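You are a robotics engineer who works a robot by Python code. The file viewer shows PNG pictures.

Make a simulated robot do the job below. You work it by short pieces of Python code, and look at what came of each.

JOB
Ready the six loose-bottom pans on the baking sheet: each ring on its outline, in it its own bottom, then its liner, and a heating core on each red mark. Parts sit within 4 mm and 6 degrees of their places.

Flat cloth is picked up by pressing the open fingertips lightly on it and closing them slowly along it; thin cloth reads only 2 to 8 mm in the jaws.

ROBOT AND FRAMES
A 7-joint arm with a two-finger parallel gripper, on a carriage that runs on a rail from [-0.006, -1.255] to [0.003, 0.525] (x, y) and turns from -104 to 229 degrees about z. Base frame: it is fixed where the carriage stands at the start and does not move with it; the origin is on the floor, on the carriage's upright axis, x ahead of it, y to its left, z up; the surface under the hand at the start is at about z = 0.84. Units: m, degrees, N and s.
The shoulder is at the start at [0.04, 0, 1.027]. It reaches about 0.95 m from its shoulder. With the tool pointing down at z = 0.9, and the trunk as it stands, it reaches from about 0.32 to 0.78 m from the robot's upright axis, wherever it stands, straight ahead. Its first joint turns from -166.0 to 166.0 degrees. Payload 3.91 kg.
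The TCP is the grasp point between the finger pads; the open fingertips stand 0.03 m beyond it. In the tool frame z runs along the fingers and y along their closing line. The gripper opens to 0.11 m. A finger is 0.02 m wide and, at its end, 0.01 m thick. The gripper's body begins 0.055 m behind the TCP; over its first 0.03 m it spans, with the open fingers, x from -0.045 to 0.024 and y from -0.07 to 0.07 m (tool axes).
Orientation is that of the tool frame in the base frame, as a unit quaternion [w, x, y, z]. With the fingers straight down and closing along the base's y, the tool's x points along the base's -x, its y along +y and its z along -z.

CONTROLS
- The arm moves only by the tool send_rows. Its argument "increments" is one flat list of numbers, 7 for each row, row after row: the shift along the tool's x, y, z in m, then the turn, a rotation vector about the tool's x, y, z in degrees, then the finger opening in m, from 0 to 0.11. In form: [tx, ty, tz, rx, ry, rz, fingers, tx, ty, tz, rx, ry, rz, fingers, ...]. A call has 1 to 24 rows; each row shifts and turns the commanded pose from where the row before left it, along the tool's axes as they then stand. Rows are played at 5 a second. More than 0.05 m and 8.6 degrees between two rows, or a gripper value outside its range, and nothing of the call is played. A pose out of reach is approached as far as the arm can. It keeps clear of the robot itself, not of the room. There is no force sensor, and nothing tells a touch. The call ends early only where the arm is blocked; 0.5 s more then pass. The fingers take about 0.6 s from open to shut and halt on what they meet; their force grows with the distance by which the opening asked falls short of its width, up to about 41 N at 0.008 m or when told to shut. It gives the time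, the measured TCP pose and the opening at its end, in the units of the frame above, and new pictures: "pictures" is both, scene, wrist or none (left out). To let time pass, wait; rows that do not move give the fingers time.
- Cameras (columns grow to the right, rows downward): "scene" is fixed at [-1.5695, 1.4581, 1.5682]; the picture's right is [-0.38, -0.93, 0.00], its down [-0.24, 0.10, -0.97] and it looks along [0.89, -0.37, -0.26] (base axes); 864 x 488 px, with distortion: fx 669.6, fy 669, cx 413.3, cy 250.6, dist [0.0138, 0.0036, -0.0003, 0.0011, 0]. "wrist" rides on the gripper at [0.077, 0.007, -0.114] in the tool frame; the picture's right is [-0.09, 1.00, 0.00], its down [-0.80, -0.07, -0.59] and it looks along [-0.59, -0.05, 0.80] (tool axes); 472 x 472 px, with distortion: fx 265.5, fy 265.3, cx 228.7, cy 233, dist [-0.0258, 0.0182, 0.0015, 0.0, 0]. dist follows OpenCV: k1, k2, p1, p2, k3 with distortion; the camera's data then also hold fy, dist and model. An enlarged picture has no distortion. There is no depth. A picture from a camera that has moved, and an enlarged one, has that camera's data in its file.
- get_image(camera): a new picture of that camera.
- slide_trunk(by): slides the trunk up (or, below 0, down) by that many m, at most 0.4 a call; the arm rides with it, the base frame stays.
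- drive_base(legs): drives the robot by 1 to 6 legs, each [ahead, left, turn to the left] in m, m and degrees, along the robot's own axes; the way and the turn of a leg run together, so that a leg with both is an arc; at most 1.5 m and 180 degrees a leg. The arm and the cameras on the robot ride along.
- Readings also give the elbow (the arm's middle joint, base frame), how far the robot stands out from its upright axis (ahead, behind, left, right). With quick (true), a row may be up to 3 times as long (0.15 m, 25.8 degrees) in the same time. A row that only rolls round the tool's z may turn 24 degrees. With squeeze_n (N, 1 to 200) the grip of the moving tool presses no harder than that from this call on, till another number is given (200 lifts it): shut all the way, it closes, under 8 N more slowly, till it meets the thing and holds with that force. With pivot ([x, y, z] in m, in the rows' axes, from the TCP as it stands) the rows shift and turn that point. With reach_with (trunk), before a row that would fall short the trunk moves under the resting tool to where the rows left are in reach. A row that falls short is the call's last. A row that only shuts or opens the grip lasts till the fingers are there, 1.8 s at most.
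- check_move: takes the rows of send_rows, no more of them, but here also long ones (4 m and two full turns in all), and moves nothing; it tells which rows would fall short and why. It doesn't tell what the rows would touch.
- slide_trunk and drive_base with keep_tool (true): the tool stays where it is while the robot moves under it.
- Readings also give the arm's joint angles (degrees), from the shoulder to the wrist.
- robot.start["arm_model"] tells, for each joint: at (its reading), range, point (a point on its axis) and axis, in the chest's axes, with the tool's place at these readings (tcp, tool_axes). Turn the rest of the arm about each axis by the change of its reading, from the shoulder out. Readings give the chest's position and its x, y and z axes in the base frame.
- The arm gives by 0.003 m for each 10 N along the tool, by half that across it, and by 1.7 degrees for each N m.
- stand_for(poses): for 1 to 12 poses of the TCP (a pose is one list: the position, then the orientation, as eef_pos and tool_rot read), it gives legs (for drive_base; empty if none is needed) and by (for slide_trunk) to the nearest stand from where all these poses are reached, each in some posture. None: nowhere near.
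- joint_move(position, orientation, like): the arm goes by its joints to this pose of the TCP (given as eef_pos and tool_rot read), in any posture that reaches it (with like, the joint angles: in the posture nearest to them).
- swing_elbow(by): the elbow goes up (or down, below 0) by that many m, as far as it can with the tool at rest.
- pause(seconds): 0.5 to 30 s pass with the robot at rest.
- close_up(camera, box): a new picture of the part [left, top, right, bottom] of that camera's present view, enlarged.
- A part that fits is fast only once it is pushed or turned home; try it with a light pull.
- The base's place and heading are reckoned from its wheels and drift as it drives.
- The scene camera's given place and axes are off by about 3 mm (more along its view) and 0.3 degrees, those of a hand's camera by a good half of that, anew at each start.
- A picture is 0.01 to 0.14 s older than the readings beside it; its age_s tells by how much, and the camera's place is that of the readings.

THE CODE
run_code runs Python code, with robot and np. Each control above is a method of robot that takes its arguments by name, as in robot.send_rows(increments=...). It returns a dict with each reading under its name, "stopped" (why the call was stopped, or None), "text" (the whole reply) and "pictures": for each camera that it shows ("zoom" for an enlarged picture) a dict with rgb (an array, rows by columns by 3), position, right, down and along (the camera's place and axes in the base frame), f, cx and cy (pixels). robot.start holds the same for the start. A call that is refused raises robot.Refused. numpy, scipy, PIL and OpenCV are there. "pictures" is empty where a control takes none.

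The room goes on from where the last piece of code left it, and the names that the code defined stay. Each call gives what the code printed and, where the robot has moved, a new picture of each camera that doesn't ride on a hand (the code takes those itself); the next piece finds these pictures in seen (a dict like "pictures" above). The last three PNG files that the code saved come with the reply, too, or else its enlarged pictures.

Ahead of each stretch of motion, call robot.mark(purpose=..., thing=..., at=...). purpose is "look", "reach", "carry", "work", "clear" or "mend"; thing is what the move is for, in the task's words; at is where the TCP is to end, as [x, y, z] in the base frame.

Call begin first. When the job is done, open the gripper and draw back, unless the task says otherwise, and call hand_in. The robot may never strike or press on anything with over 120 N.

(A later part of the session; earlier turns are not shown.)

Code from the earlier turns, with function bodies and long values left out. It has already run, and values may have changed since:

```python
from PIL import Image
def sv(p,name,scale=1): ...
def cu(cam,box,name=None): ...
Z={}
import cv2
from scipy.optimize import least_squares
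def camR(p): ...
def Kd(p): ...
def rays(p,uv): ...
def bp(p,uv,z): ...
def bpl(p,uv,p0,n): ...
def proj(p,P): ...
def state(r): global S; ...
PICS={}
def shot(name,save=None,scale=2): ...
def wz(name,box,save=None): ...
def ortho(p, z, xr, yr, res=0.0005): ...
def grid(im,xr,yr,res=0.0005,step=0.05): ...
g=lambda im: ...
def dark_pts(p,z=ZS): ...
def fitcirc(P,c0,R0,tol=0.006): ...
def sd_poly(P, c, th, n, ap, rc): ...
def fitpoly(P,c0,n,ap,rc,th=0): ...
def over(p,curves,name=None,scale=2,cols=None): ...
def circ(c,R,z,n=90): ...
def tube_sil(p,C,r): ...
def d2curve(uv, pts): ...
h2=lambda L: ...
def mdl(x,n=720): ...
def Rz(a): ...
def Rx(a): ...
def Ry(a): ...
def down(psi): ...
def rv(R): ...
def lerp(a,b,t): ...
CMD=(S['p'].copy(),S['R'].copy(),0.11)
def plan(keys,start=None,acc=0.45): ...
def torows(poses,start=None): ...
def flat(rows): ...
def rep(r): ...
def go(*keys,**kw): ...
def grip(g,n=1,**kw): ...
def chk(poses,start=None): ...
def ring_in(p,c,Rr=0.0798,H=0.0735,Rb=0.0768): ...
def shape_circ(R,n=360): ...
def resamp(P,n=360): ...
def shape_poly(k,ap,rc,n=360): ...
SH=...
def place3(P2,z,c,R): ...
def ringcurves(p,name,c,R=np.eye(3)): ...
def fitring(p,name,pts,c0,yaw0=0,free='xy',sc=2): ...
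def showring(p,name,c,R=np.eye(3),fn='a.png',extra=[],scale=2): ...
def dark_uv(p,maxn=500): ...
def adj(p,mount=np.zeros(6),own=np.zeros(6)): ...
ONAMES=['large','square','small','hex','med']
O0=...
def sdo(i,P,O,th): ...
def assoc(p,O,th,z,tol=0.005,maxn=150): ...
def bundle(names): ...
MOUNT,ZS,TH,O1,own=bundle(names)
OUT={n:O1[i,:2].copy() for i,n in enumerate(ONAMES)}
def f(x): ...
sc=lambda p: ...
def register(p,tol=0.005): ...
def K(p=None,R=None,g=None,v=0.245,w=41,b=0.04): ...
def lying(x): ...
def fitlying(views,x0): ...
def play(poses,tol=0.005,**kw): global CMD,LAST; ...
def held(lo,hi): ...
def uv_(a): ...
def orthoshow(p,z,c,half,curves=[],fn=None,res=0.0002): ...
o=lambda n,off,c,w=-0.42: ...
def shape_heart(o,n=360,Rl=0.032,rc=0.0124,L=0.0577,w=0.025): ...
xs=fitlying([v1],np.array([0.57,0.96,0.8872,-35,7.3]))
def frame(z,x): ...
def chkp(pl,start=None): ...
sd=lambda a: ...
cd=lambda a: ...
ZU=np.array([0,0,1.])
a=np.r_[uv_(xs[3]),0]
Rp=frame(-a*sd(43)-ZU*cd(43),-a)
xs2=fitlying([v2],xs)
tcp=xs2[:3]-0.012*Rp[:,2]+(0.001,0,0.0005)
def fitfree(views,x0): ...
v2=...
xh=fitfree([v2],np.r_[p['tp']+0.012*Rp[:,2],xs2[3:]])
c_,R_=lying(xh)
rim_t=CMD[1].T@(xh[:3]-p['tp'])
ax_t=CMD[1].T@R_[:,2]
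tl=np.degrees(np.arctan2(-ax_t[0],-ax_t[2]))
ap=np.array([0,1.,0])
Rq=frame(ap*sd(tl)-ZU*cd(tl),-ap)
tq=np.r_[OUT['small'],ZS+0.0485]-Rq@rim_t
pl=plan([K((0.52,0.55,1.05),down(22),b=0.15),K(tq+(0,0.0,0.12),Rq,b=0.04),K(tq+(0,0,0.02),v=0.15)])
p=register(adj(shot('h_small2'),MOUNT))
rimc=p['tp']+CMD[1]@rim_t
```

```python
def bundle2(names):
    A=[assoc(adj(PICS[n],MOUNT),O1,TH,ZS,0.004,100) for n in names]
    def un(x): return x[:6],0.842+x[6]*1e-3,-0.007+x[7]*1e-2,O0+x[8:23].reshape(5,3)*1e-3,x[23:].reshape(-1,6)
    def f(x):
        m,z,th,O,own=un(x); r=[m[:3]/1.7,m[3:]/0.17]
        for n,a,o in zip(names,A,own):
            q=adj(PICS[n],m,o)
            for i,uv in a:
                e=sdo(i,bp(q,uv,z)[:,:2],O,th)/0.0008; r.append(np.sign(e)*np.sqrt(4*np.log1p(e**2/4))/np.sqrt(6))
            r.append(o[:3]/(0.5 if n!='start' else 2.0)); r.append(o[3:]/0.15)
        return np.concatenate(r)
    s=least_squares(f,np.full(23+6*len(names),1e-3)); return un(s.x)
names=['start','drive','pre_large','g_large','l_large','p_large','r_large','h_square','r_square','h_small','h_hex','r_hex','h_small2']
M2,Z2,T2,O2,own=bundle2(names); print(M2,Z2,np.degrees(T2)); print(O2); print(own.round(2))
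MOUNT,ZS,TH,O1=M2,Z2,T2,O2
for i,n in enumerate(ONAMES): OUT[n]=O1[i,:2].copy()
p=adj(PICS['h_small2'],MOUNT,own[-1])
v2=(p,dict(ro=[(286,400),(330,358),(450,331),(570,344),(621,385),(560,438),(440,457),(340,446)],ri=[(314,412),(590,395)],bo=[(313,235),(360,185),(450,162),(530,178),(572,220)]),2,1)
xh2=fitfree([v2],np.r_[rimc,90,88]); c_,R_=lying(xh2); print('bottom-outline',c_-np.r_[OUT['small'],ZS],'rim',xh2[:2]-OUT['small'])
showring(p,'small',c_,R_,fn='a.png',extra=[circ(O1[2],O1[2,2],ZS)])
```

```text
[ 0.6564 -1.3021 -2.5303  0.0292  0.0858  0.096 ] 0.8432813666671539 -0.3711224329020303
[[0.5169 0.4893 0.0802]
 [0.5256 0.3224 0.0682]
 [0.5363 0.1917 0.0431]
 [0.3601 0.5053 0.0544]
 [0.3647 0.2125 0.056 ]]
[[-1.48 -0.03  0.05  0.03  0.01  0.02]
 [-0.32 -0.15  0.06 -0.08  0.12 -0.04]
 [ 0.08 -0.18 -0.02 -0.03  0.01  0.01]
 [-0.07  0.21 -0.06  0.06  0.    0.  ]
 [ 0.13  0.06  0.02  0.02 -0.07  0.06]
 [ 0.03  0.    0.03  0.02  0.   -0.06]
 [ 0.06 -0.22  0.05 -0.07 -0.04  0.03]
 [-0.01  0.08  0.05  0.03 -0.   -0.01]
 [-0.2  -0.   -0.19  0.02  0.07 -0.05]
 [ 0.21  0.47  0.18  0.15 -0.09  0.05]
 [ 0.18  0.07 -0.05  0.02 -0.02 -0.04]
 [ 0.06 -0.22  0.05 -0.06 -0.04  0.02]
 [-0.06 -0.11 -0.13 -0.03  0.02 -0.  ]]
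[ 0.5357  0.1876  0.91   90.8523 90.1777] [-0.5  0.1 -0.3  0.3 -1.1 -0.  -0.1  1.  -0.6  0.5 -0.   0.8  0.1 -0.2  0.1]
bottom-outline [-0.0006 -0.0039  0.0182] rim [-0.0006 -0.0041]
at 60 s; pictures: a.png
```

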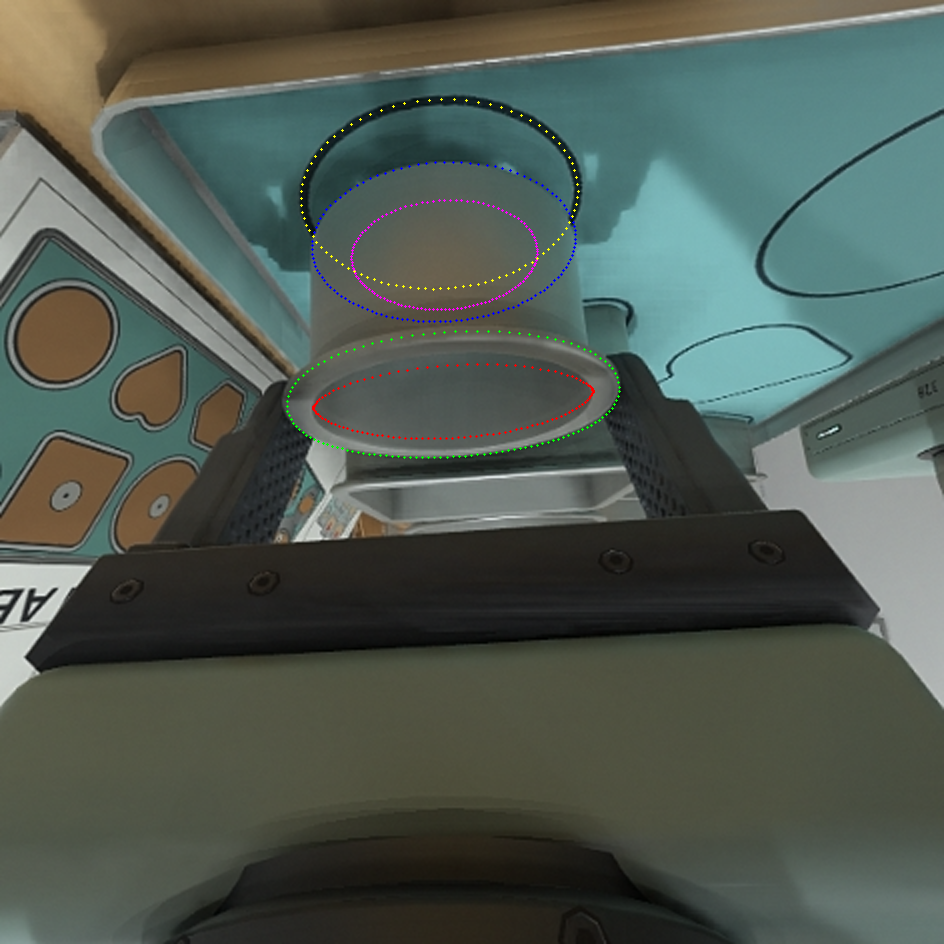

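```python
OUT['heart']=np.array([0.3845,0.3575])+(-0.003,0.0007)
t1=CMD[0]+(0.0006,0.0036,-0.0192)
go(K(t1+(0,0,0.008),b=0.004,v=0.05),K(t1,v=0.03))
p=register(adj(shot('p_small2'),MOUNT))
showring(p,'small',(*OUT['small'],ZS),fn='a.png',extra=[circ(O1[2],O1[2,2],ZS)])
q=wz('p_small2z',[140,40,310,210],'b.png')
```

```text
t 61.2 pos [0.537  0.1837 0.9057] err mm [-1.6 -0.   0.7] deg [ 0.04  0.01 -0.26] open 0.091 j [  42.3   59.8   -3.6   57.    31.5   95.1 -140.9] chest z 1.0273 
reg ['square', 'med'] [-0.03 -0.53 -1.   -0.14  0.05  0.09]
at 61 s; pictures: scene, a.png, b.png
```

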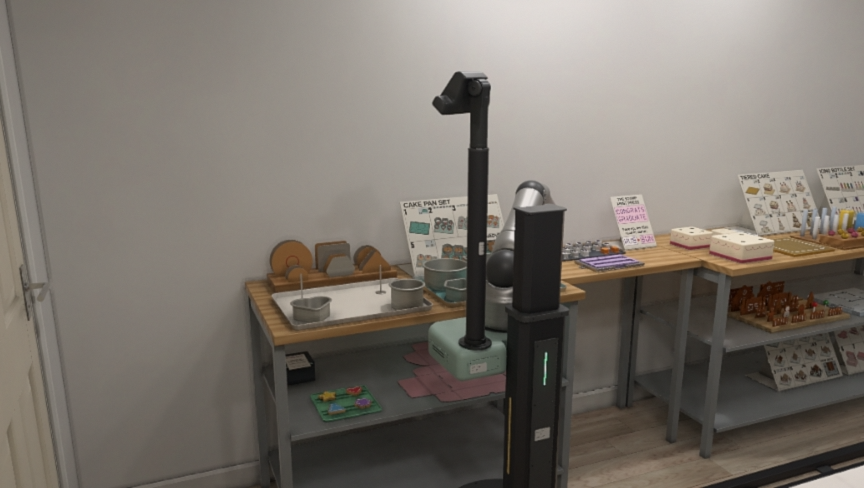

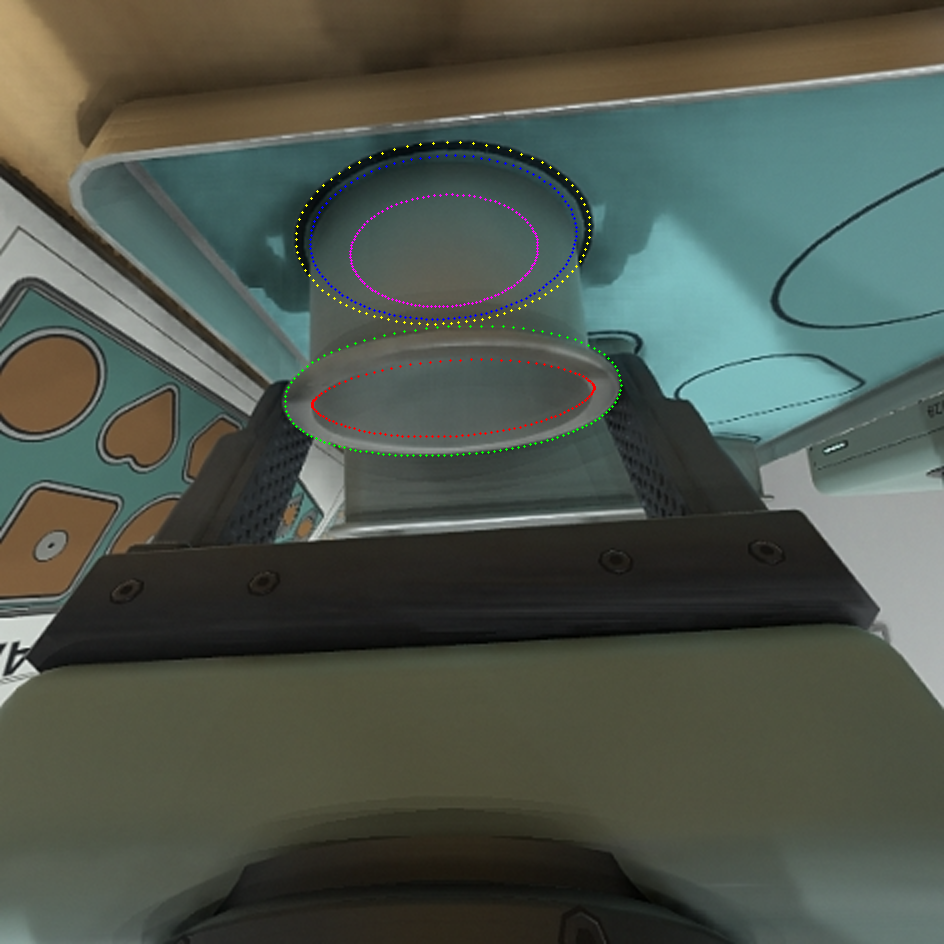

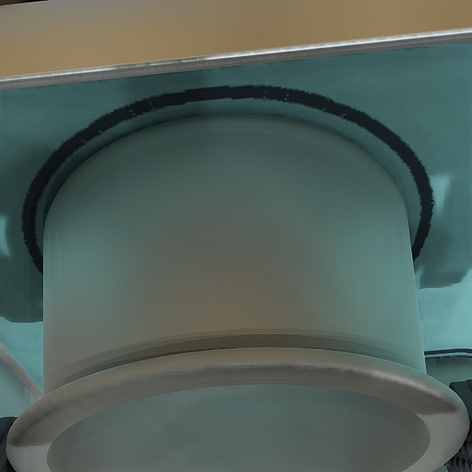

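```python
robot.mark(purpose='clear',thing='small round ring',at=list(CMD[0]+(0,-0.02,0.11)))
t1=CMD[0]+(0,0,-0.0007)
play([(t1,CMD[1],g) for g in (0.085,0.09,0.095,0.105,0.11)])
p=shot('r_small2'); wz('r_small2z',[140,40,310,210],'b.png')
HP=np.array([-0.043,-0.0342]); heartc=np.array([0.383,1.012]); pp=heartc+HP
robot.mark(purpose='reach',thing='heart ring',at=[*pp,0.9])
pl=plan([K(CMD[0]+(0,-0.015,0.115),b=0.04),K((0.43,0.55,1.02),down(22),0.07,b=0.15),K((pp[0],pp[1]-0.01,1.0),down(-42.3),0.03,b=0.04),K((*pp,0.95))])
t=chkp(pl); assert 'every row' in t
play(pl)
p=adj(shot('pre_heart'),MOUNT)
orthoshow(p,0.8915,heartc+(-0.02,0),0.085,[o('heart',0.0076,heartc),o('heart',0.0008,heartc)],'a.png')
```

```text
t 62.6 pos [0.5373 0.1844 0.9039] err mm [-1.3  0.7 -0.4] deg [-0.07 -0.15 -0.06] open 0.11 j [  42.4   59.9   -3.5   57.    31.5   94.9 -141.2] chest z 1.0272 
24 rows: every row is in reach
t 67.9 pos [0.3384 0.9763 0.9488] err mm [-1.6 -1.5 -1.2] deg [-0.23 -0.28 -0.05] open 0.0312 j [-51.3  31.1   7.5  94.7  -5.1  54.7 103.2] chest z 1.0263
at 68 s; pictures: scene, b.png, a.png
```

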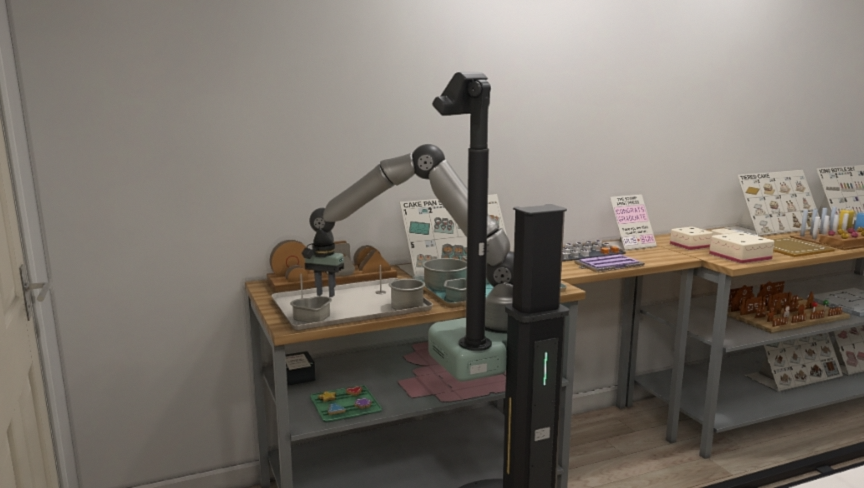

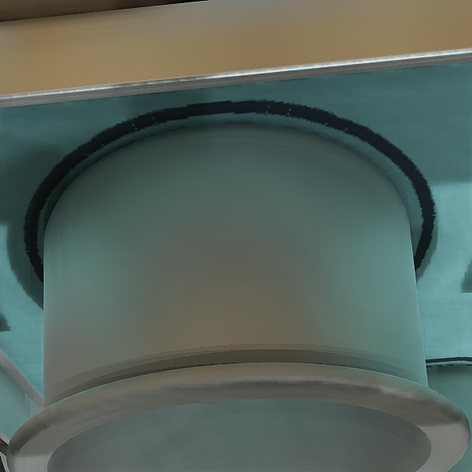

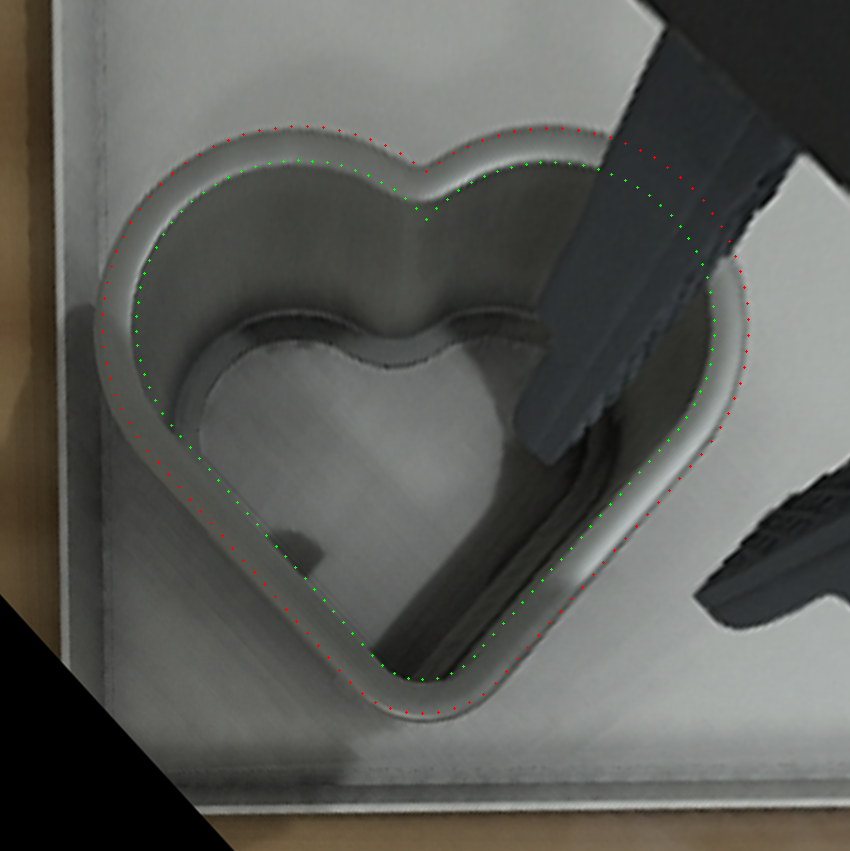

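```python
pp=np.array([0.3825,1.0127])+HP+(0.001,0.001)
go(K((*pp,0.8995),v=0.1))
grip(0.0); held(0.004,0.012); shot('g_heart')
tp=OUT['heart']+HP+(0.001,0.001)
robot.mark(purpose='carry',thing='heart ring',at=[*tp,0.8995])
go(K((*pp,1.005),b=0.045),K((*tp,0.995),b=0.03),K((*tp,0.912)))
held(0.004,0.012)
p=register(adj(shot('h_heart'),MOUNT))
a=orthoshow(p,ZS,OUT['heart']+(-0.02,0),0.08,[o('heart',0.005,OUT['heart'])])
b=orthoshow(p,ZS+0.0125+0.0012,OUT['heart']+(-0.02,0),0.08,[o('heart',-0.0104,OUT['heart']),o('heart',0,OUT['heart'])])
c=orthoshow(p,ZS+0.0125+0.0485,OUT['heart']+(-0.02,0),0.08,[o('heart',0.0076,OUT['heart']),o('heart',0.0008,OUT['heart'])])
Image.fromarray(a).save('a.png');Image.fromarray(b).save('b.png');Image.fromarray(c).save('c.png')
```

```text
t 69.1 pos [0.3396 0.9791 0.8979] err mm [-0.9 -0.4 -1.6] deg [-0.19 -0.17 -0.05] open 0.0312 j [-51.8  35.5   6.9  96.3  -5.6  48.5 103.6] chest z 1.0263 
t 69.6 pos [0.3396 0.978  0.8998] err mm [-0.9 -1.5  0.3] deg [ 0.09 -0.4   0.1 ] open 0.0072 j [-51.8  35.3   6.9  96.5  -5.6  48.2 103.5] chest z 1.0263 
t 73.9 pos [0.3374 0.3241 0.9106] err mm [-2.1 -0.9 -1.4] deg [-0.34 -0.24 -0.01] open 0.0071 j [  1.8  14.9 -35.4 132.8  14.7  35.6  -5.8] chest z 1.0271 
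reg ['large', 'hex', 'med'] [ 0.37  0.59  0.16  0.22 -0.11  0.05]
at 74 s; pictures: scene, a.png, b.png, c.png
```

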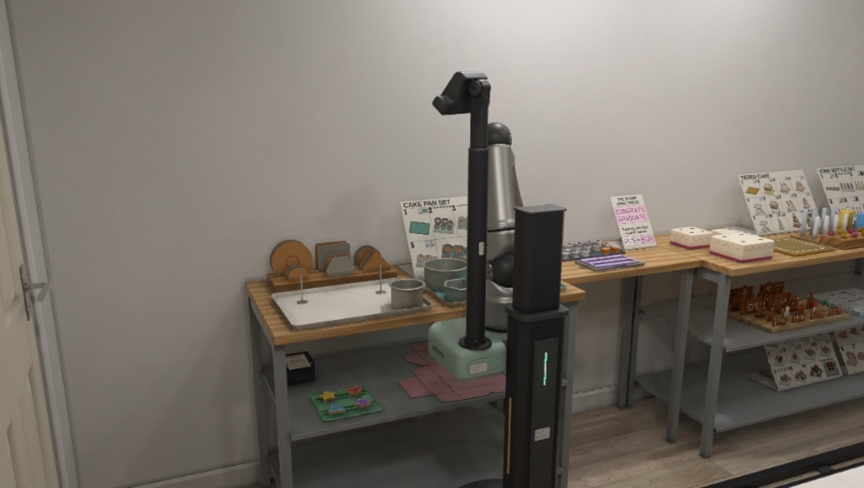

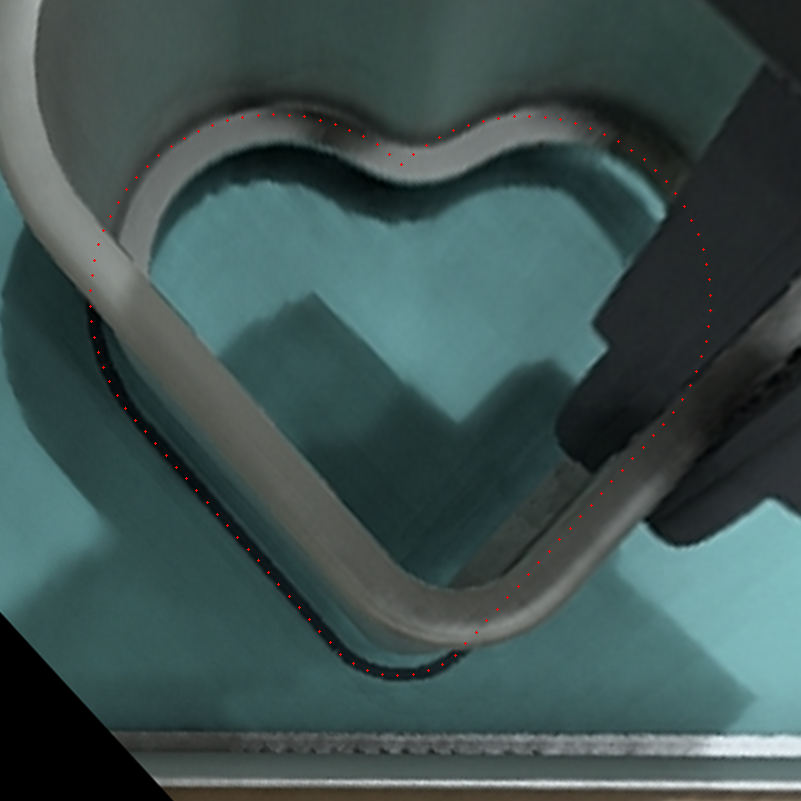

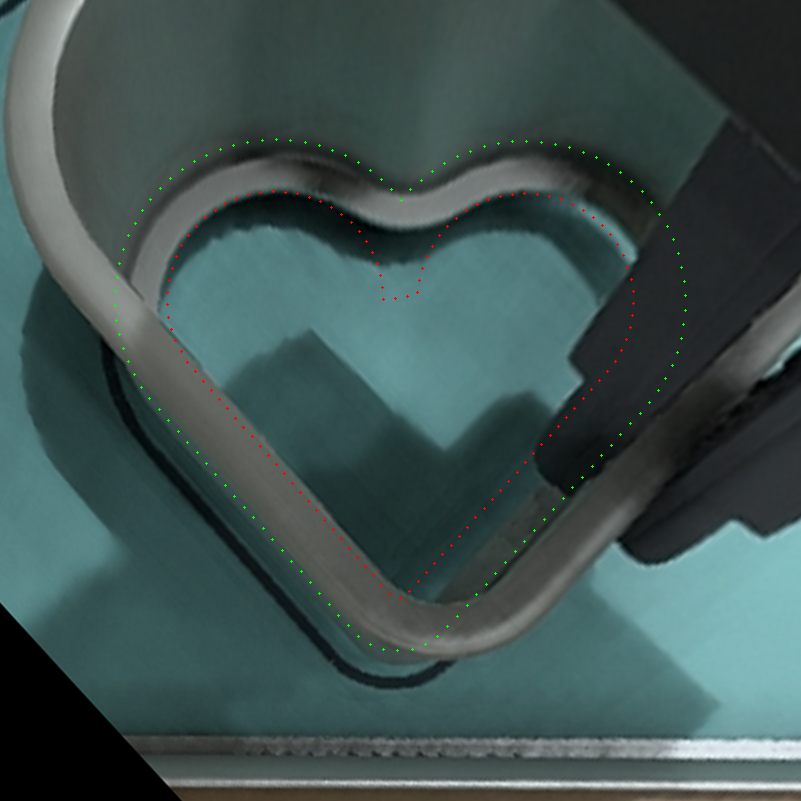

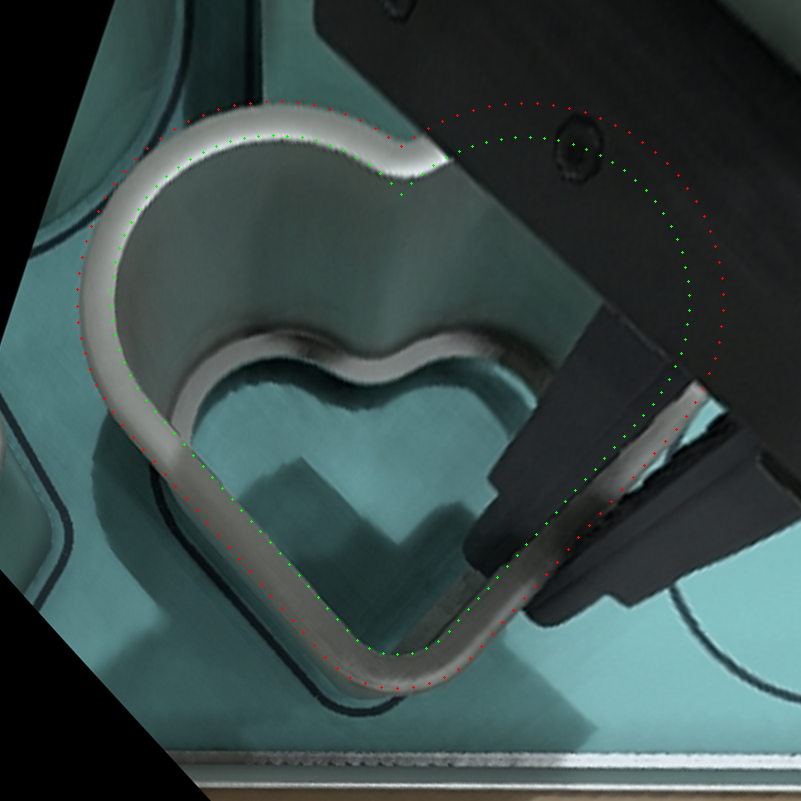

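```python
go(K((CMD[0][0]+0.0003,CMD[0][1],0.9003),v=0.04))
robot.mark(purpose='clear',thing='heart ring',at=[*CMD[0][:2],0.99])
grip(0.03); shot('r_heart')
medc=np.array([0.357,0.7055]); pp=medc+(0,-0.054)
robot.mark(purpose='reach',thing='medium round ring',at=[*pp,0.92])
go(K((*CMD[0][:2],0.99),b=0.04),K((*pp,0.975),down(0)))
p=adj(shot('pre_med'),MOUNT)
orthoshow(p,0.843+0.0735,medc,0.08,[o('med',0.0076,medc),o('med',0.0008,medc)],'a.png')
p=register(adj(PICS['r_heart'],MOUNT))
orthoshow(p,ZS+0.0485,OUT['heart']+(-0.02,0),0.08,[o('heart',0.0076,OUT['heart']),o('heart',0.0008,OUT['heart'])],'b.png');
```

```text
t 74.8 pos [0.3386 0.3248 0.9006] err mm [-1.2 -0.2  0.3] deg [-0.06 -0.47 -0.01] open 0.0071 j [  3.   16.5 -34.1 133.1  16.9  34.   -7.7] chest z 1.0271 
t 75.3 pos [0.3387 0.3248 0.9006] err mm [-1.1 -0.2  0.3] deg [0.19 0.17 0.1 ] open 0.03 j [  3.   16.8 -34.2 132.8  16.7  34.6  -7.5] chest z 1.0271 
t 78.0 pos [0.3568 0.6508 0.9737] err mm [-0.2 -0.7 -1.3] deg [ 0.   -0.23  0.  ] open 0.03 j [-30.1   2.6  -8.2 131.9   0.6  45.2  21.6] chest z 1.0271 
reg ['large', 'hex', 'med'] [-0.37  0.28  0.54  0.08  0.01 -0.04]
at 78 s; pictures: scene, a.png, b.png
```

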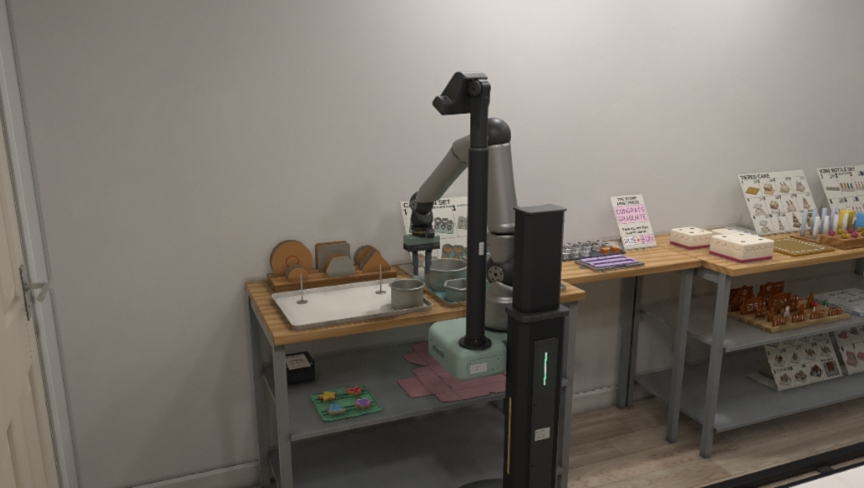

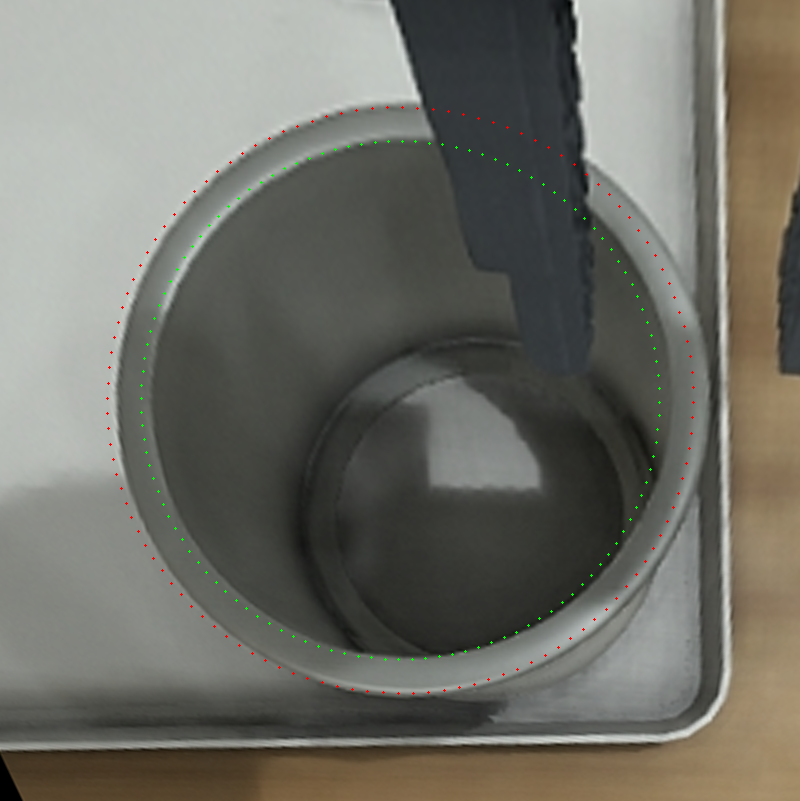

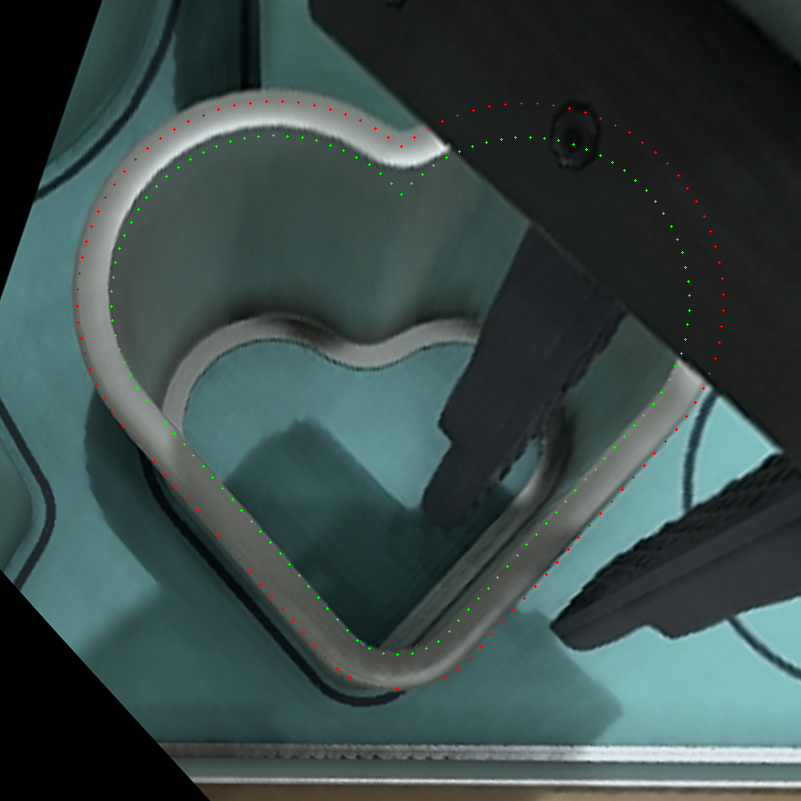

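```python
pp=np.array([0.3574,0.7032-0.054])+(0.0005,0.0007)
go(K((*pp,0.9215),v=0.1))
grip(0.0); held(0.004,0.012); shot('g_med')
tp=OUT['med']+(0,-0.054)+(0.0008,0.001)
robot.mark(purpose='carry',thing='medium round ring',at=[*tp,0.9215])
go(K((*pp,1.015),b=0.035),K((*tp,1.01),b=0.03),K((*tp,0.937)))
held(0.004,0.012)
p=register(adj(shot('h_med'),MOUNT))
orthoshow(p,ZS,OUT['med'],0.08,[o('med',0.005,OUT['med'])],'a.png')
orthoshow(p,ZS+0.0155+0.0012-0.003,OUT['med'],0.08,[o('med',-0.0104,OUT['med']),o('med',0,OUT['med'])],'b.png')
orthoshow(p,ZS+0.0155+0.0735-0.003,OUT['med'],0.08,[o('med',0.0076,OUT['med']),o('med',0.0008,OUT['med'])],'c.png');
```

```text
t 79.1 pos [0.3572 0.6493 0.9213] err mm [-0.7 -0.6 -0.2] deg [ 0.11 -0.11 -0.11] open 0.03 j [-29.1   9.3  -7.9 135.1   2.4  35.6  19.6] chest z 1.0271 
t 79.7 pos [0.3573 0.6493 0.9217] err mm [-0.6 -0.6  0.2] deg [ 0.34 -0.23 -0.11] open 0.0087 j [-29.1   9.2  -7.9 135.1   2.5  35.6  19.4] chest z 1.0271 
t 83.3 pos [0.364  0.1591 0.9362] err mm [-1.5 -0.4 -0.8] deg [-0.23  0.    0.  ] open 0.0086 j [ 19.4  29.4 -37.  107.4  22.4  50.4 -67.3] chest z 1.027 
reg [] [0. 0. 0. 0. 0. 0.]
at 83 s; pictures: scene, a.png, b.png, c.png
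```

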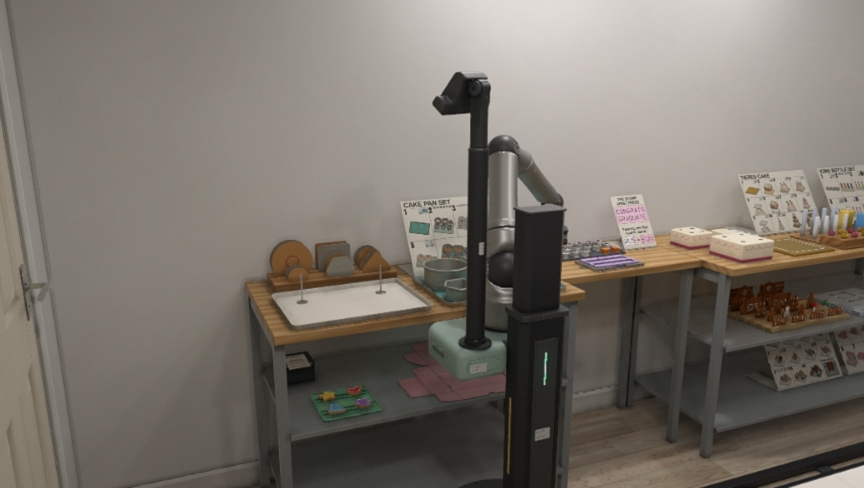

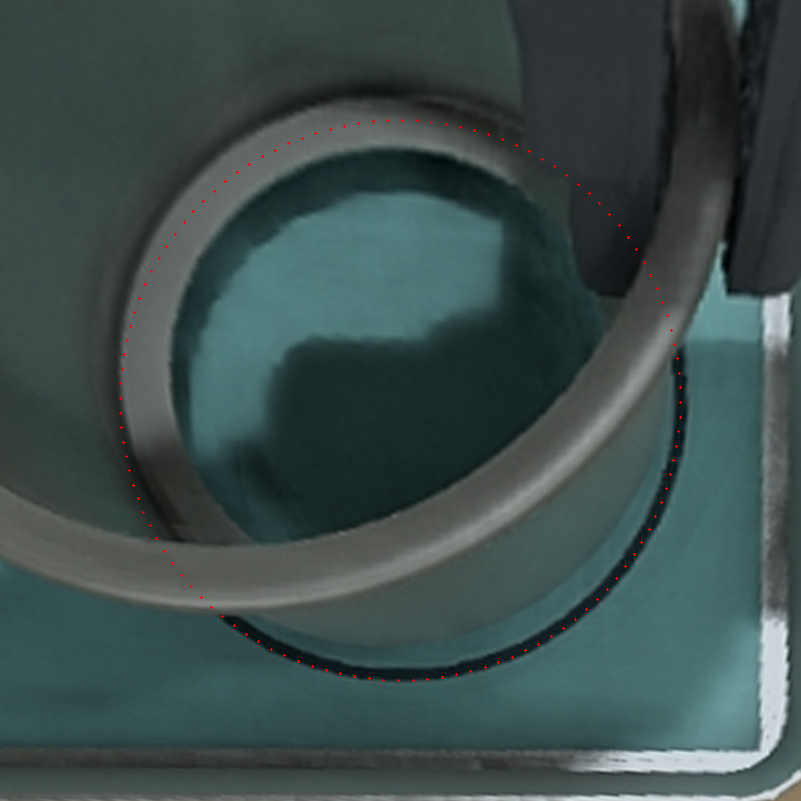

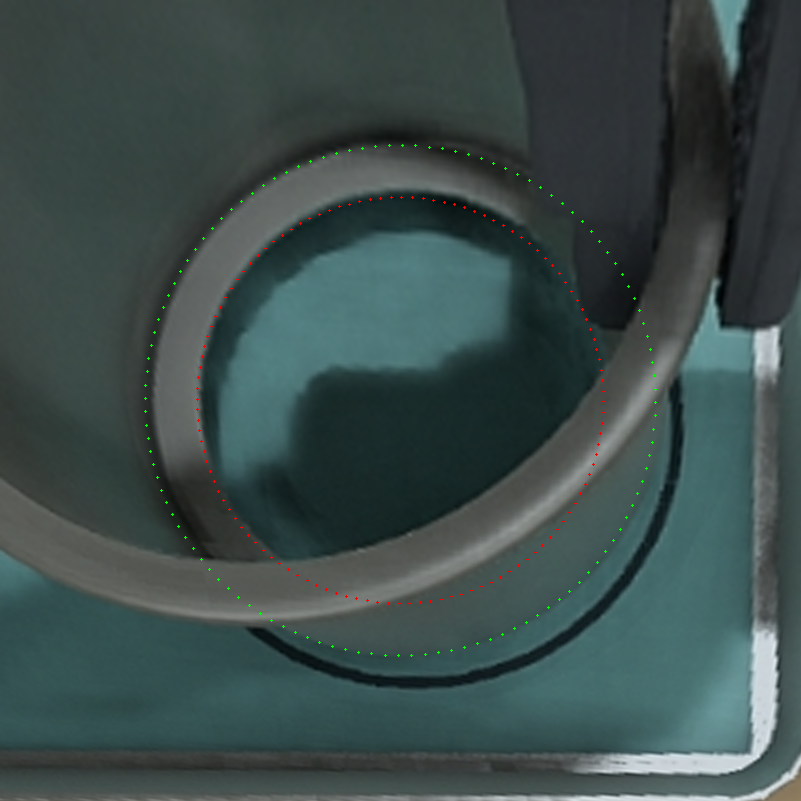

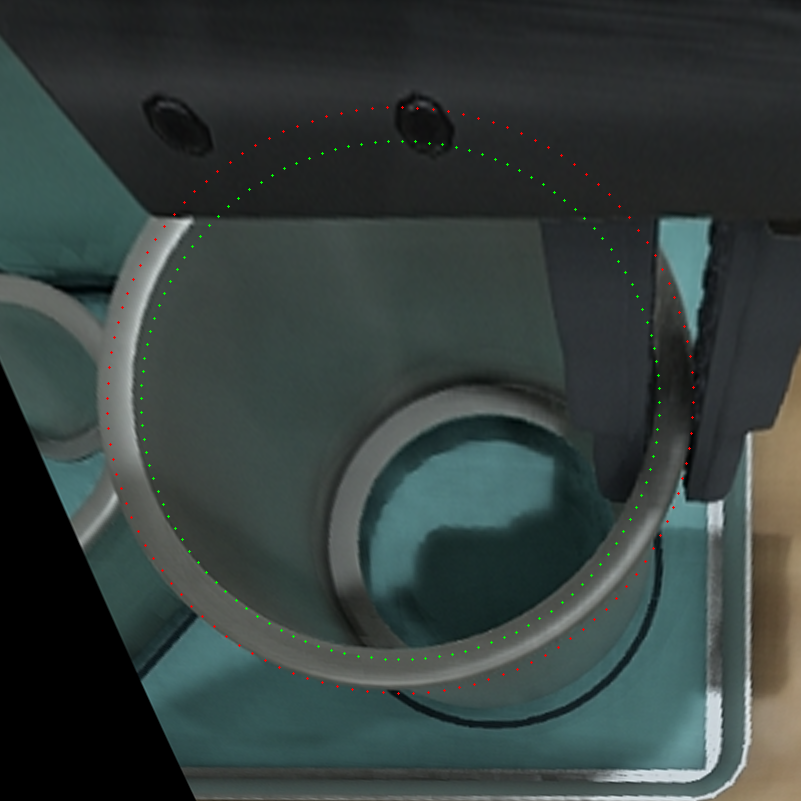

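```python
go(K((CMD[0][0]-0.0005,CMD[0][1]-0.0005,0.9215),v=0.04))
robot.mark(purpose='clear',thing='medium round ring',at=[*CMD[0][:2],0.99])
grip(0.03); p=adj(shot('r_med'),MOUNT)
orthoshow(p,ZS+0.0012,OUT['med'],0.08,[o('med',-0.0104,OUT['med']),o('med',0.005,OUT['med'])],'a.png')
Z['k1']=cu('scene',[262,234,332,292],'b.png')
Z['k2']=cu('scene',[312,234,402,286],'c.png')
```

```text
t 84.2 pos [0.3629 0.1588 0.922 ] err mm [-2.1 -0.2  0.5] deg [0.23 0.   0.  ] open 0.0086 j [ 20.6  30.8 -35.9 107.9  23.6  49.  -68.4] chest z 1.027 
t 84.8 pos [0.3647 0.1578 0.9203] err mm [-0.3 -1.2 -1.2] deg [0.34 0.   0.  ] open 0.0307 j [ 20.7  30.9 -35.8 107.9  23.7  48.9 -68.5] chest z 1.0269
at 85 s; pictures: scene, a.png, b.png, c.png
```

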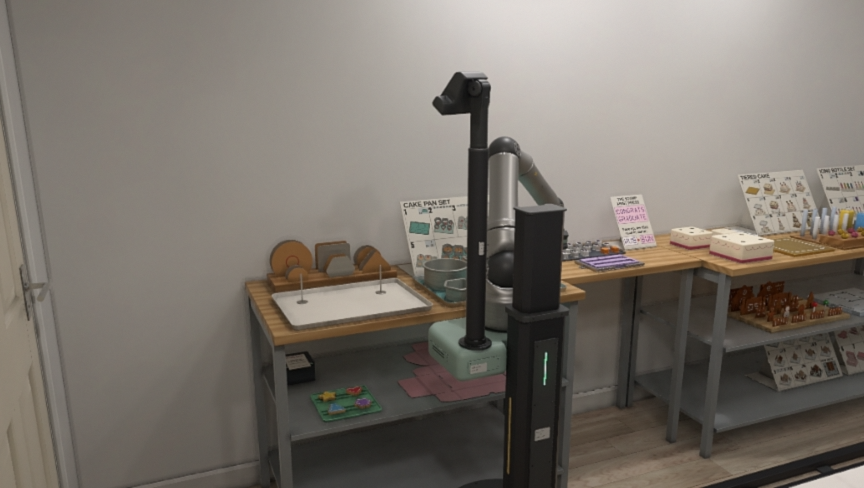

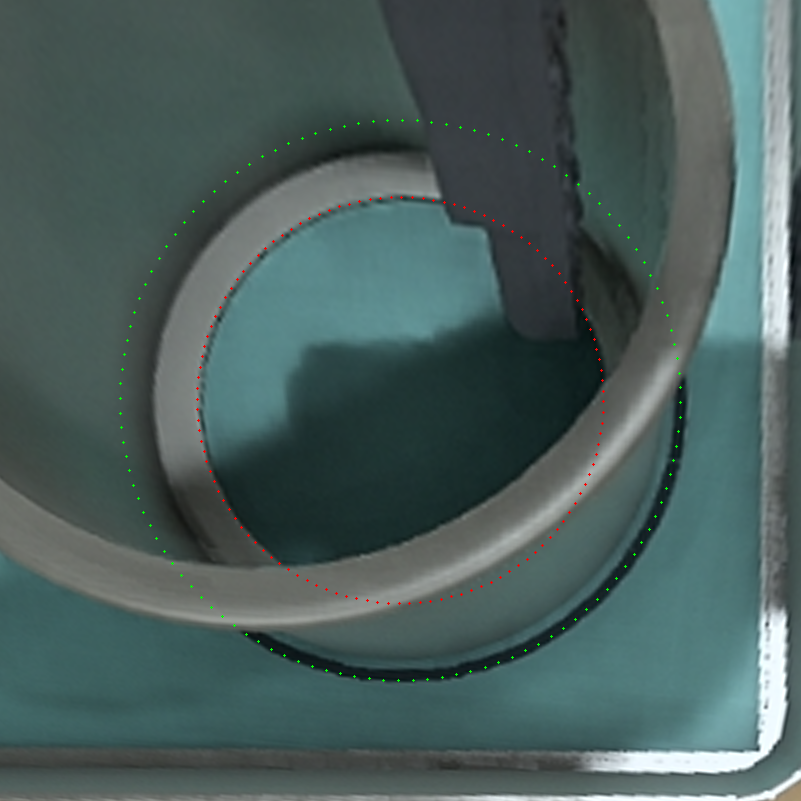

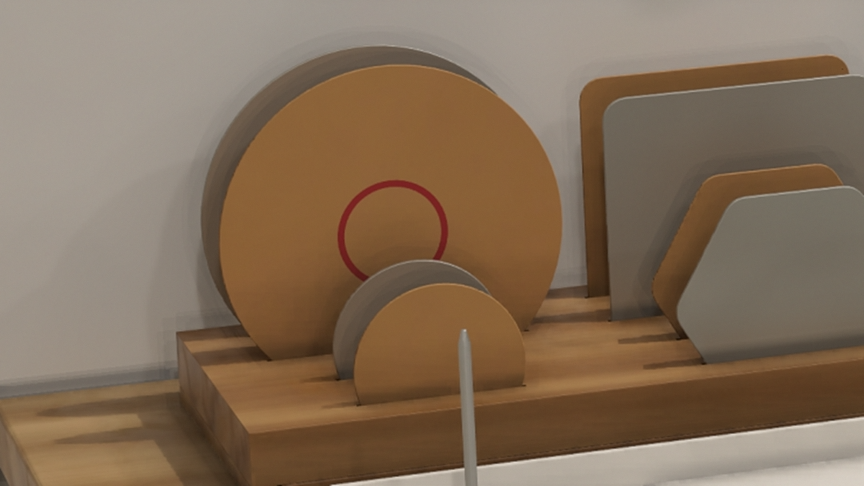

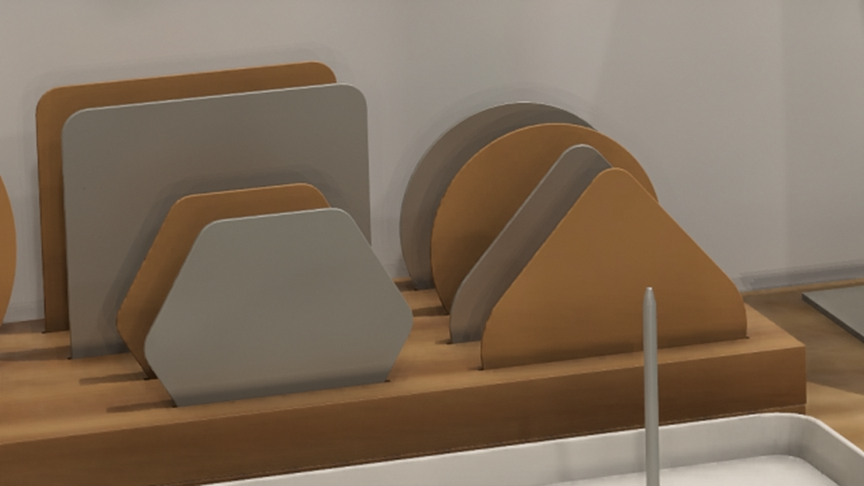

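```python
def tri(obs):
    A=np.zeros((3,3)); b=np.zeros(3); L=[]
    for p,uv in obs:
        v=rays(p,uv)[0]; o_=np.array(p['position']); M=np.eye(3)-np.outer(v,v); A+=M; b+=M@o_; L.append((M,o_))
    X=np.linalg.solve(A,b); return X,[round(1000*np.linalg.norm(M@(X-o_)),1) for M,o_ in L]
W=lambda n:adj(PICS[n],MOUNT)
c1t=tri([(W('d_big'),h2([(541,583)])),(W('pre_large'),h2([(723,360)])),(W('g_large'),h2([(822,466)])),(W('pre_small'),h2([(31,356)]))])
c1b=tri([(W('d_big'),h2([(342,410)])),(W('pre_large'),h2([(632,264)])),(W('g_large'),h2([(672,305)])),(W('pre_small'),h2([(193,250)])),(W('pre_hex'),h2([(216,472)]))])
c2t=tri([(W('pre_square'),h2([(673,385)])),(W('g_square'),h2([(750,484)])),(W('pre_small2'),h2([(519,62)]))])
print(c1t,c1b,c2t)
ps=Z['sheet']; uv=dark_uv(ps); P=bp(sc(ps),uv,ZS)[:,:2]; A=[]
for i in range(5):
    j=np.nonzero(abs(sdo(i,P,O1,TH))<0.007)[0]; A.append((i,uv[j[::4]]))
known=[(Z['r2'],(348.5,57),c1t[0]),(Z['m3'],(743,42),c1t[0]),(Z['m3'],(747,283),c1b[0]),(Z['r1'],(425,248),c2t[0]),(Z['k1'],(464,330),c2t[0]),(Z['k2'],(649,288),c1t[0])]
def f(x):
    r=[x[:3]/np.array([3,3,5]),x[3:]/0.3]; q=adj(ps,x)
    for i,u in A: r.append(sdo(i,bp(q,u,ZS)[:,:2],O1,TH)/0.002/5)
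    for p_,u,P_ in known: r.append((proj(adj(p_,x),P_)[0]-u)/2)
    return np.concatenate(r)
s=least_squares(f,np.zeros(6),loss='soft_l1'); SM=s.x; print(SM,s.fun[-12:].round(1))
# rack corners: wrist + scene
print('hex top corner',tri([(W('d_rack'),[(404,216)]),(sc(Z['k2']),[(208,222)])]))
print('hex slot end',tri([(W('d_rack'),[(322,81)]),(sc(Z['k2']),[(176,406)])]))
print('rack front right top',tri([(W('drive'),h2([(548,497)])),(W('pre_small'),h2([(66,558)])),(sc(Z['k2']),[(805,346)])]))
print('sq top corner',tri([(W('d_rack'),[(453,415)]),(sc(Z['k2']),[(68,117)])]))
q=sc(Z['k2']); 
for z in (0.866,0.868,0.87): print(z,bp(q,[(176,406),(388,381),(147,378),(71,358),(45,332),(482,369),(748,337),(451,343),(444,314),(416,289)],z)[:,:2].round(4).tolist())
q=sc(Z['k1']); print(bp(q,[(358,405),(524,386),(337,380),(272,360),(527,331),(243,336),(177,333),(250,434)],0.868)[:,:2].round(4).tolist()); print('table back',bp(q,[(0,398),(177,379)],0.84))
```

```text
(array([0.5234, 0.7352, 0.9418]), [np.float64(1.3), np.float64(0.4), np.float64(1.0), np.float64(1.5)]) (array([0.5232, 0.7351, 0.8424]), [np.float64(2.3), np.float64(1.4), np.float64(0.7), np.float64(1.0), np.float64(0.7)]) (array([0.5278, 1.0093, 0.9429]), [np.float64(1.0), np.float64(0.4), np.float64(0.8)])
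[-0.8144  0.2459  1.2018  0.1889 -0.2056  0.2801] [-0.4  0.9 -0.3  0.6  0.2  2.1  0.  -0.1  0.5 -0.6 -0.3  0.4]
hex top corner (array([0.6778, 0.8593, 0.9426]), [np.float64(0.7), np.float64(0.7)])
hex slot end (array([0.6767, 0.8751, 0.8716]), [np.float64(0.9), np.float64(0.9)])
rack front right top (array([0.6613, 0.6214, 0.8685]), [np.float64(1.8), np.float64(2.6), np.float64(1.5)])
sq top corner (array([0.7586, 0.8923, 0.9687]), [np.float64(0.9), np.float64(0.9)])
0.866 [[0.6922, 0.8706], [0.6922, 0.7852], [0.7334, 0.871], [0.7723, 0.8916], [0.8127, 0.892], [0.6934, 0.7463], [0.6943, 0.6344], [0.7331, 0.7464], [0.7743, 0.7363], [0.8145, 0.7357]]
0.868 [[0.6857, 0.8722], [0.6858, 0.7871], [0.7269, 0.8727], [0.7657, 0.8932], [0.8059, 0.8936], [0.687, 0.7483], [0.6879, 0.6367], [0.7265, 0.7485], [0.7676, 0.7384], [0.8077, 0.7377]]
0.87 [[0.6793, 0.8739], [0.6793, 0.7891], [0.7203, 0.8744], [0.759, 0.8948], [0.7991, 0.8953], [0.6805, 0.7503], [0.6814, 0.6391], [0.72, 0.7505], [0.7609, 0.7404], [0.8009, 0.7398]]
[[0.6855, 1.0223], [0.6847, 0.9516], [0.7247, 1.0231], [0.7651, 1.0429], [0.7649, 0.9311], [0.8065, 1.0475], [0.8225, 1.0734], [0.663, 1.0719]]
table back [[0.848  1.1477 0.84  ]
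 [0.846  1.0709 0.84  ]]
at 85 s; pictures: none, as the robot has not moved
```

```python
def planeview(p,o_,eu,ev,ur,vr,res):
    us=np.arange(ur[0],ur[1],res); vs=np.arange(vr[1],vr[0],-res); U,V=np.meshgrid(us,vs)
    P=np.array(o_)+U.ravel()[:,None]*np.array(eu)+V.ravel()[:,None]*np.array(ev)
    c=(P-np.array(p['position']))@camR(p); Km,d=Kd(p)
    xn=c[:,0]/c[:,2]; yn=c[:,1]/c[:,2]; r2=xn**2+yn**2; k=1+d[0]*r2+d[1]*r2**2
    u=Km[0,0]*(xn*k+2*d[2]*xn*yn)+Km[0,2]; v=Km[1,1]*(yn*k+d[2]*(r2+2*yn**2))+Km[1,2]
    return cv2.remap(np.asarray(p['rgb']).astype(np.uint8),u.reshape(U.shape).astype(np.float32),v.reshape(U.shape).astype(np.float32),cv2.INTER_CUBIC)
ROWX=[0.679,0.720,0.760,0.800]
def fitplate(q,name,x,pts,c0,up=True):
    P=bpl(q,pts,(x,0,0),(1,0,0))[:,1:]
    def f(u):
        s2=SH[name](u[2]*1e-3-0.01); C=np.c_[s2[:,1],-s2[:,0]]+c0+(u[:2]-10)*1e-3
        return d2curve(C,P)*1e3
    s=least_squares(f,[10.,10.,8.],diff_step=1e-3); c=c0+(s.x[:2]-10)*1e-3; print(name,x,'centre',c,'offset mm %.1f'%(s.x[2]-10),s.fun.round(1)); return c
k1=sc(Z['k1']); k2=sc(Z['k2']); PL={}
PL['large_l']=fitplate(k1,'large',0.76,[(220,250),(240,168),(300,97),(395,64),(490,90),(545,155),(562,225),(548,295),(245,327)],np.array([0.986,0.92]))
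PL['large_b']=fitplate(k1,'large',0.80,[(201,230),(222,148),(280,78),(375,45),(460,65),(222,300)],np.array([0.986,0.92]))
PL['small_l']=fitplate(k1,'small',0.679,[(354,380),(375,318),(440,283),(500,305),(524,360)],np.array([0.986,0.882]))
PL['small_b']=fitplate(k1,'small',0.72,[(333,355),(355,293),(420,260),(478,280)],np.array([0.986,0.882]))
PL['med_l']=fitplate(k2,'med',0.76,[(430,255),(450,185),(500,137),(555,123),(620,148),(655,195),(440,300)],np.array([0.694,0.895]))
PL['med_b']=fitplate(k2,'med',0.80,[(400,230),(420,160),(470,115),(525,101),(580,118),(410,275)],np.array([0.694,0.895]))
PL['hex_b']=fitplate(k2,'hex',0.679,[(145,347),(175,283),(270,215),(380,258),(412,316),(400,352),(162,383)],np.array([0.832,0.895]))
PL['hex_l']=fitplate(k2,'hex',0.72,[(117,322),(146,257),(245,189),(135,358),(326,197)],np.array([0.832,0.895]))
PL['square_b']=fitplate(k2,'square',0.76,[(64,200),(68,320),(150,103),(280,90),(368,150),(370,230)],np.array([0.832,0.91]))
PL['square_l']=fitplate(k2,'square',0.80,[(38,180),(42,300),(130,80),(260,67),(335,80)],np.array([0.832,0.91]))
PL['heart_l']=fitplate(k2,'heart',0.679,[(481,350),(500,303),(560,227),(615,168),(660,206),(720,270),(746,320)],np.array([0.694,0.876]))
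PL['heart_b']=fitplate(k2,'heart',0.72,[(450,325),(468,280),(528,203),(583,144),(608,161)],np.array([0.694,0.876]))
Z['floor']=cu('scene',[490,370,650,460],'a.png')
q=sc(Z['card']); Z['card2']=cu('scene',[390,185,520,285]); q=sc(Z['card2'])
print('card TL',[bpl(q,[(163,82)],(x,0,0),(1,0,0))[0] for x in (0.70,0.72,0.74)])
print('card TL wrist',tri([(W('drive'),h2([(473,457)])),(W('l_large'),h2([(336,421)]))]))
sv(PICS['l_large'],'b.png',2)
```

```text
large 0.76 centre [0.9885 0.9198] offset mm -1.2 [ 0.3 -0.8  0.   0.8  0.3 -1.  -0.3  0.7  0. ]
large 0.8 centre [0.9877 0.9182] offset mm 0.2 [ 0.5 -0.9  0.2  0.5 -0.4 -0. ]
small 0.679 centre [0.9884 0.8826] offset mm -1.9 [ 0.2 -0.4  0.3 -0.1 -0. ]
small 0.72 centre [0.9881 0.8811] offset mm -1.1 [ 0.1 -0.2  0.2 -0.1]
med 0.76 centre [0.6969 0.8956] offset mm -1.9 [-0.1 -0.3  0.2  0.4 -0.6  0.2  0.2]
med 0.8 centre [0.6969 0.8955] offset mm -1.7 [-0.1  0.  -0.1  0.2 -0.1  0.1]
hex 0.679 centre [0.8318 0.894 ] offset mm -1.4 [-0.1 -0.1 -0.1  0.5 -0.4 -0.1  0.2]
hex 0.72 centre [0.8316 0.8936] offset mm -1.0 [-0.2  0.1 -0.   0.1 -0. ]
square 0.76 centre [0.8327 0.9076] offset mm -1.3 [-0.2  0.2 -0.   0.   0.1 -0.1]
square 0.8 centre [0.8333 0.9077] offset mm -1.4 [-0.3  0.3 -0.1  0.1  0. ]
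heart 0.679 centre [0.6955 0.877 ] offset mm -2.1 [ 0.6 -0.4 -0.7  0.9  0.2 -0.5 -0.1]
heart 0.72 centre [0.6941 0.8756] offset mm -0.9 [ 0.5 -0.5 -0.6  0.9 -0.4]
card TL [array([0.7   , 0.5938, 1.1208]), array([0.72  , 0.5862, 1.1169]), array([0.74  , 0.5785, 1.1129])]
card TL wrist (array([0.6261, 0.5638, 0.8576]), [np.float64(0.6), np.float64(0.6)])
at 85 s; pictures: a.png, b.png
```

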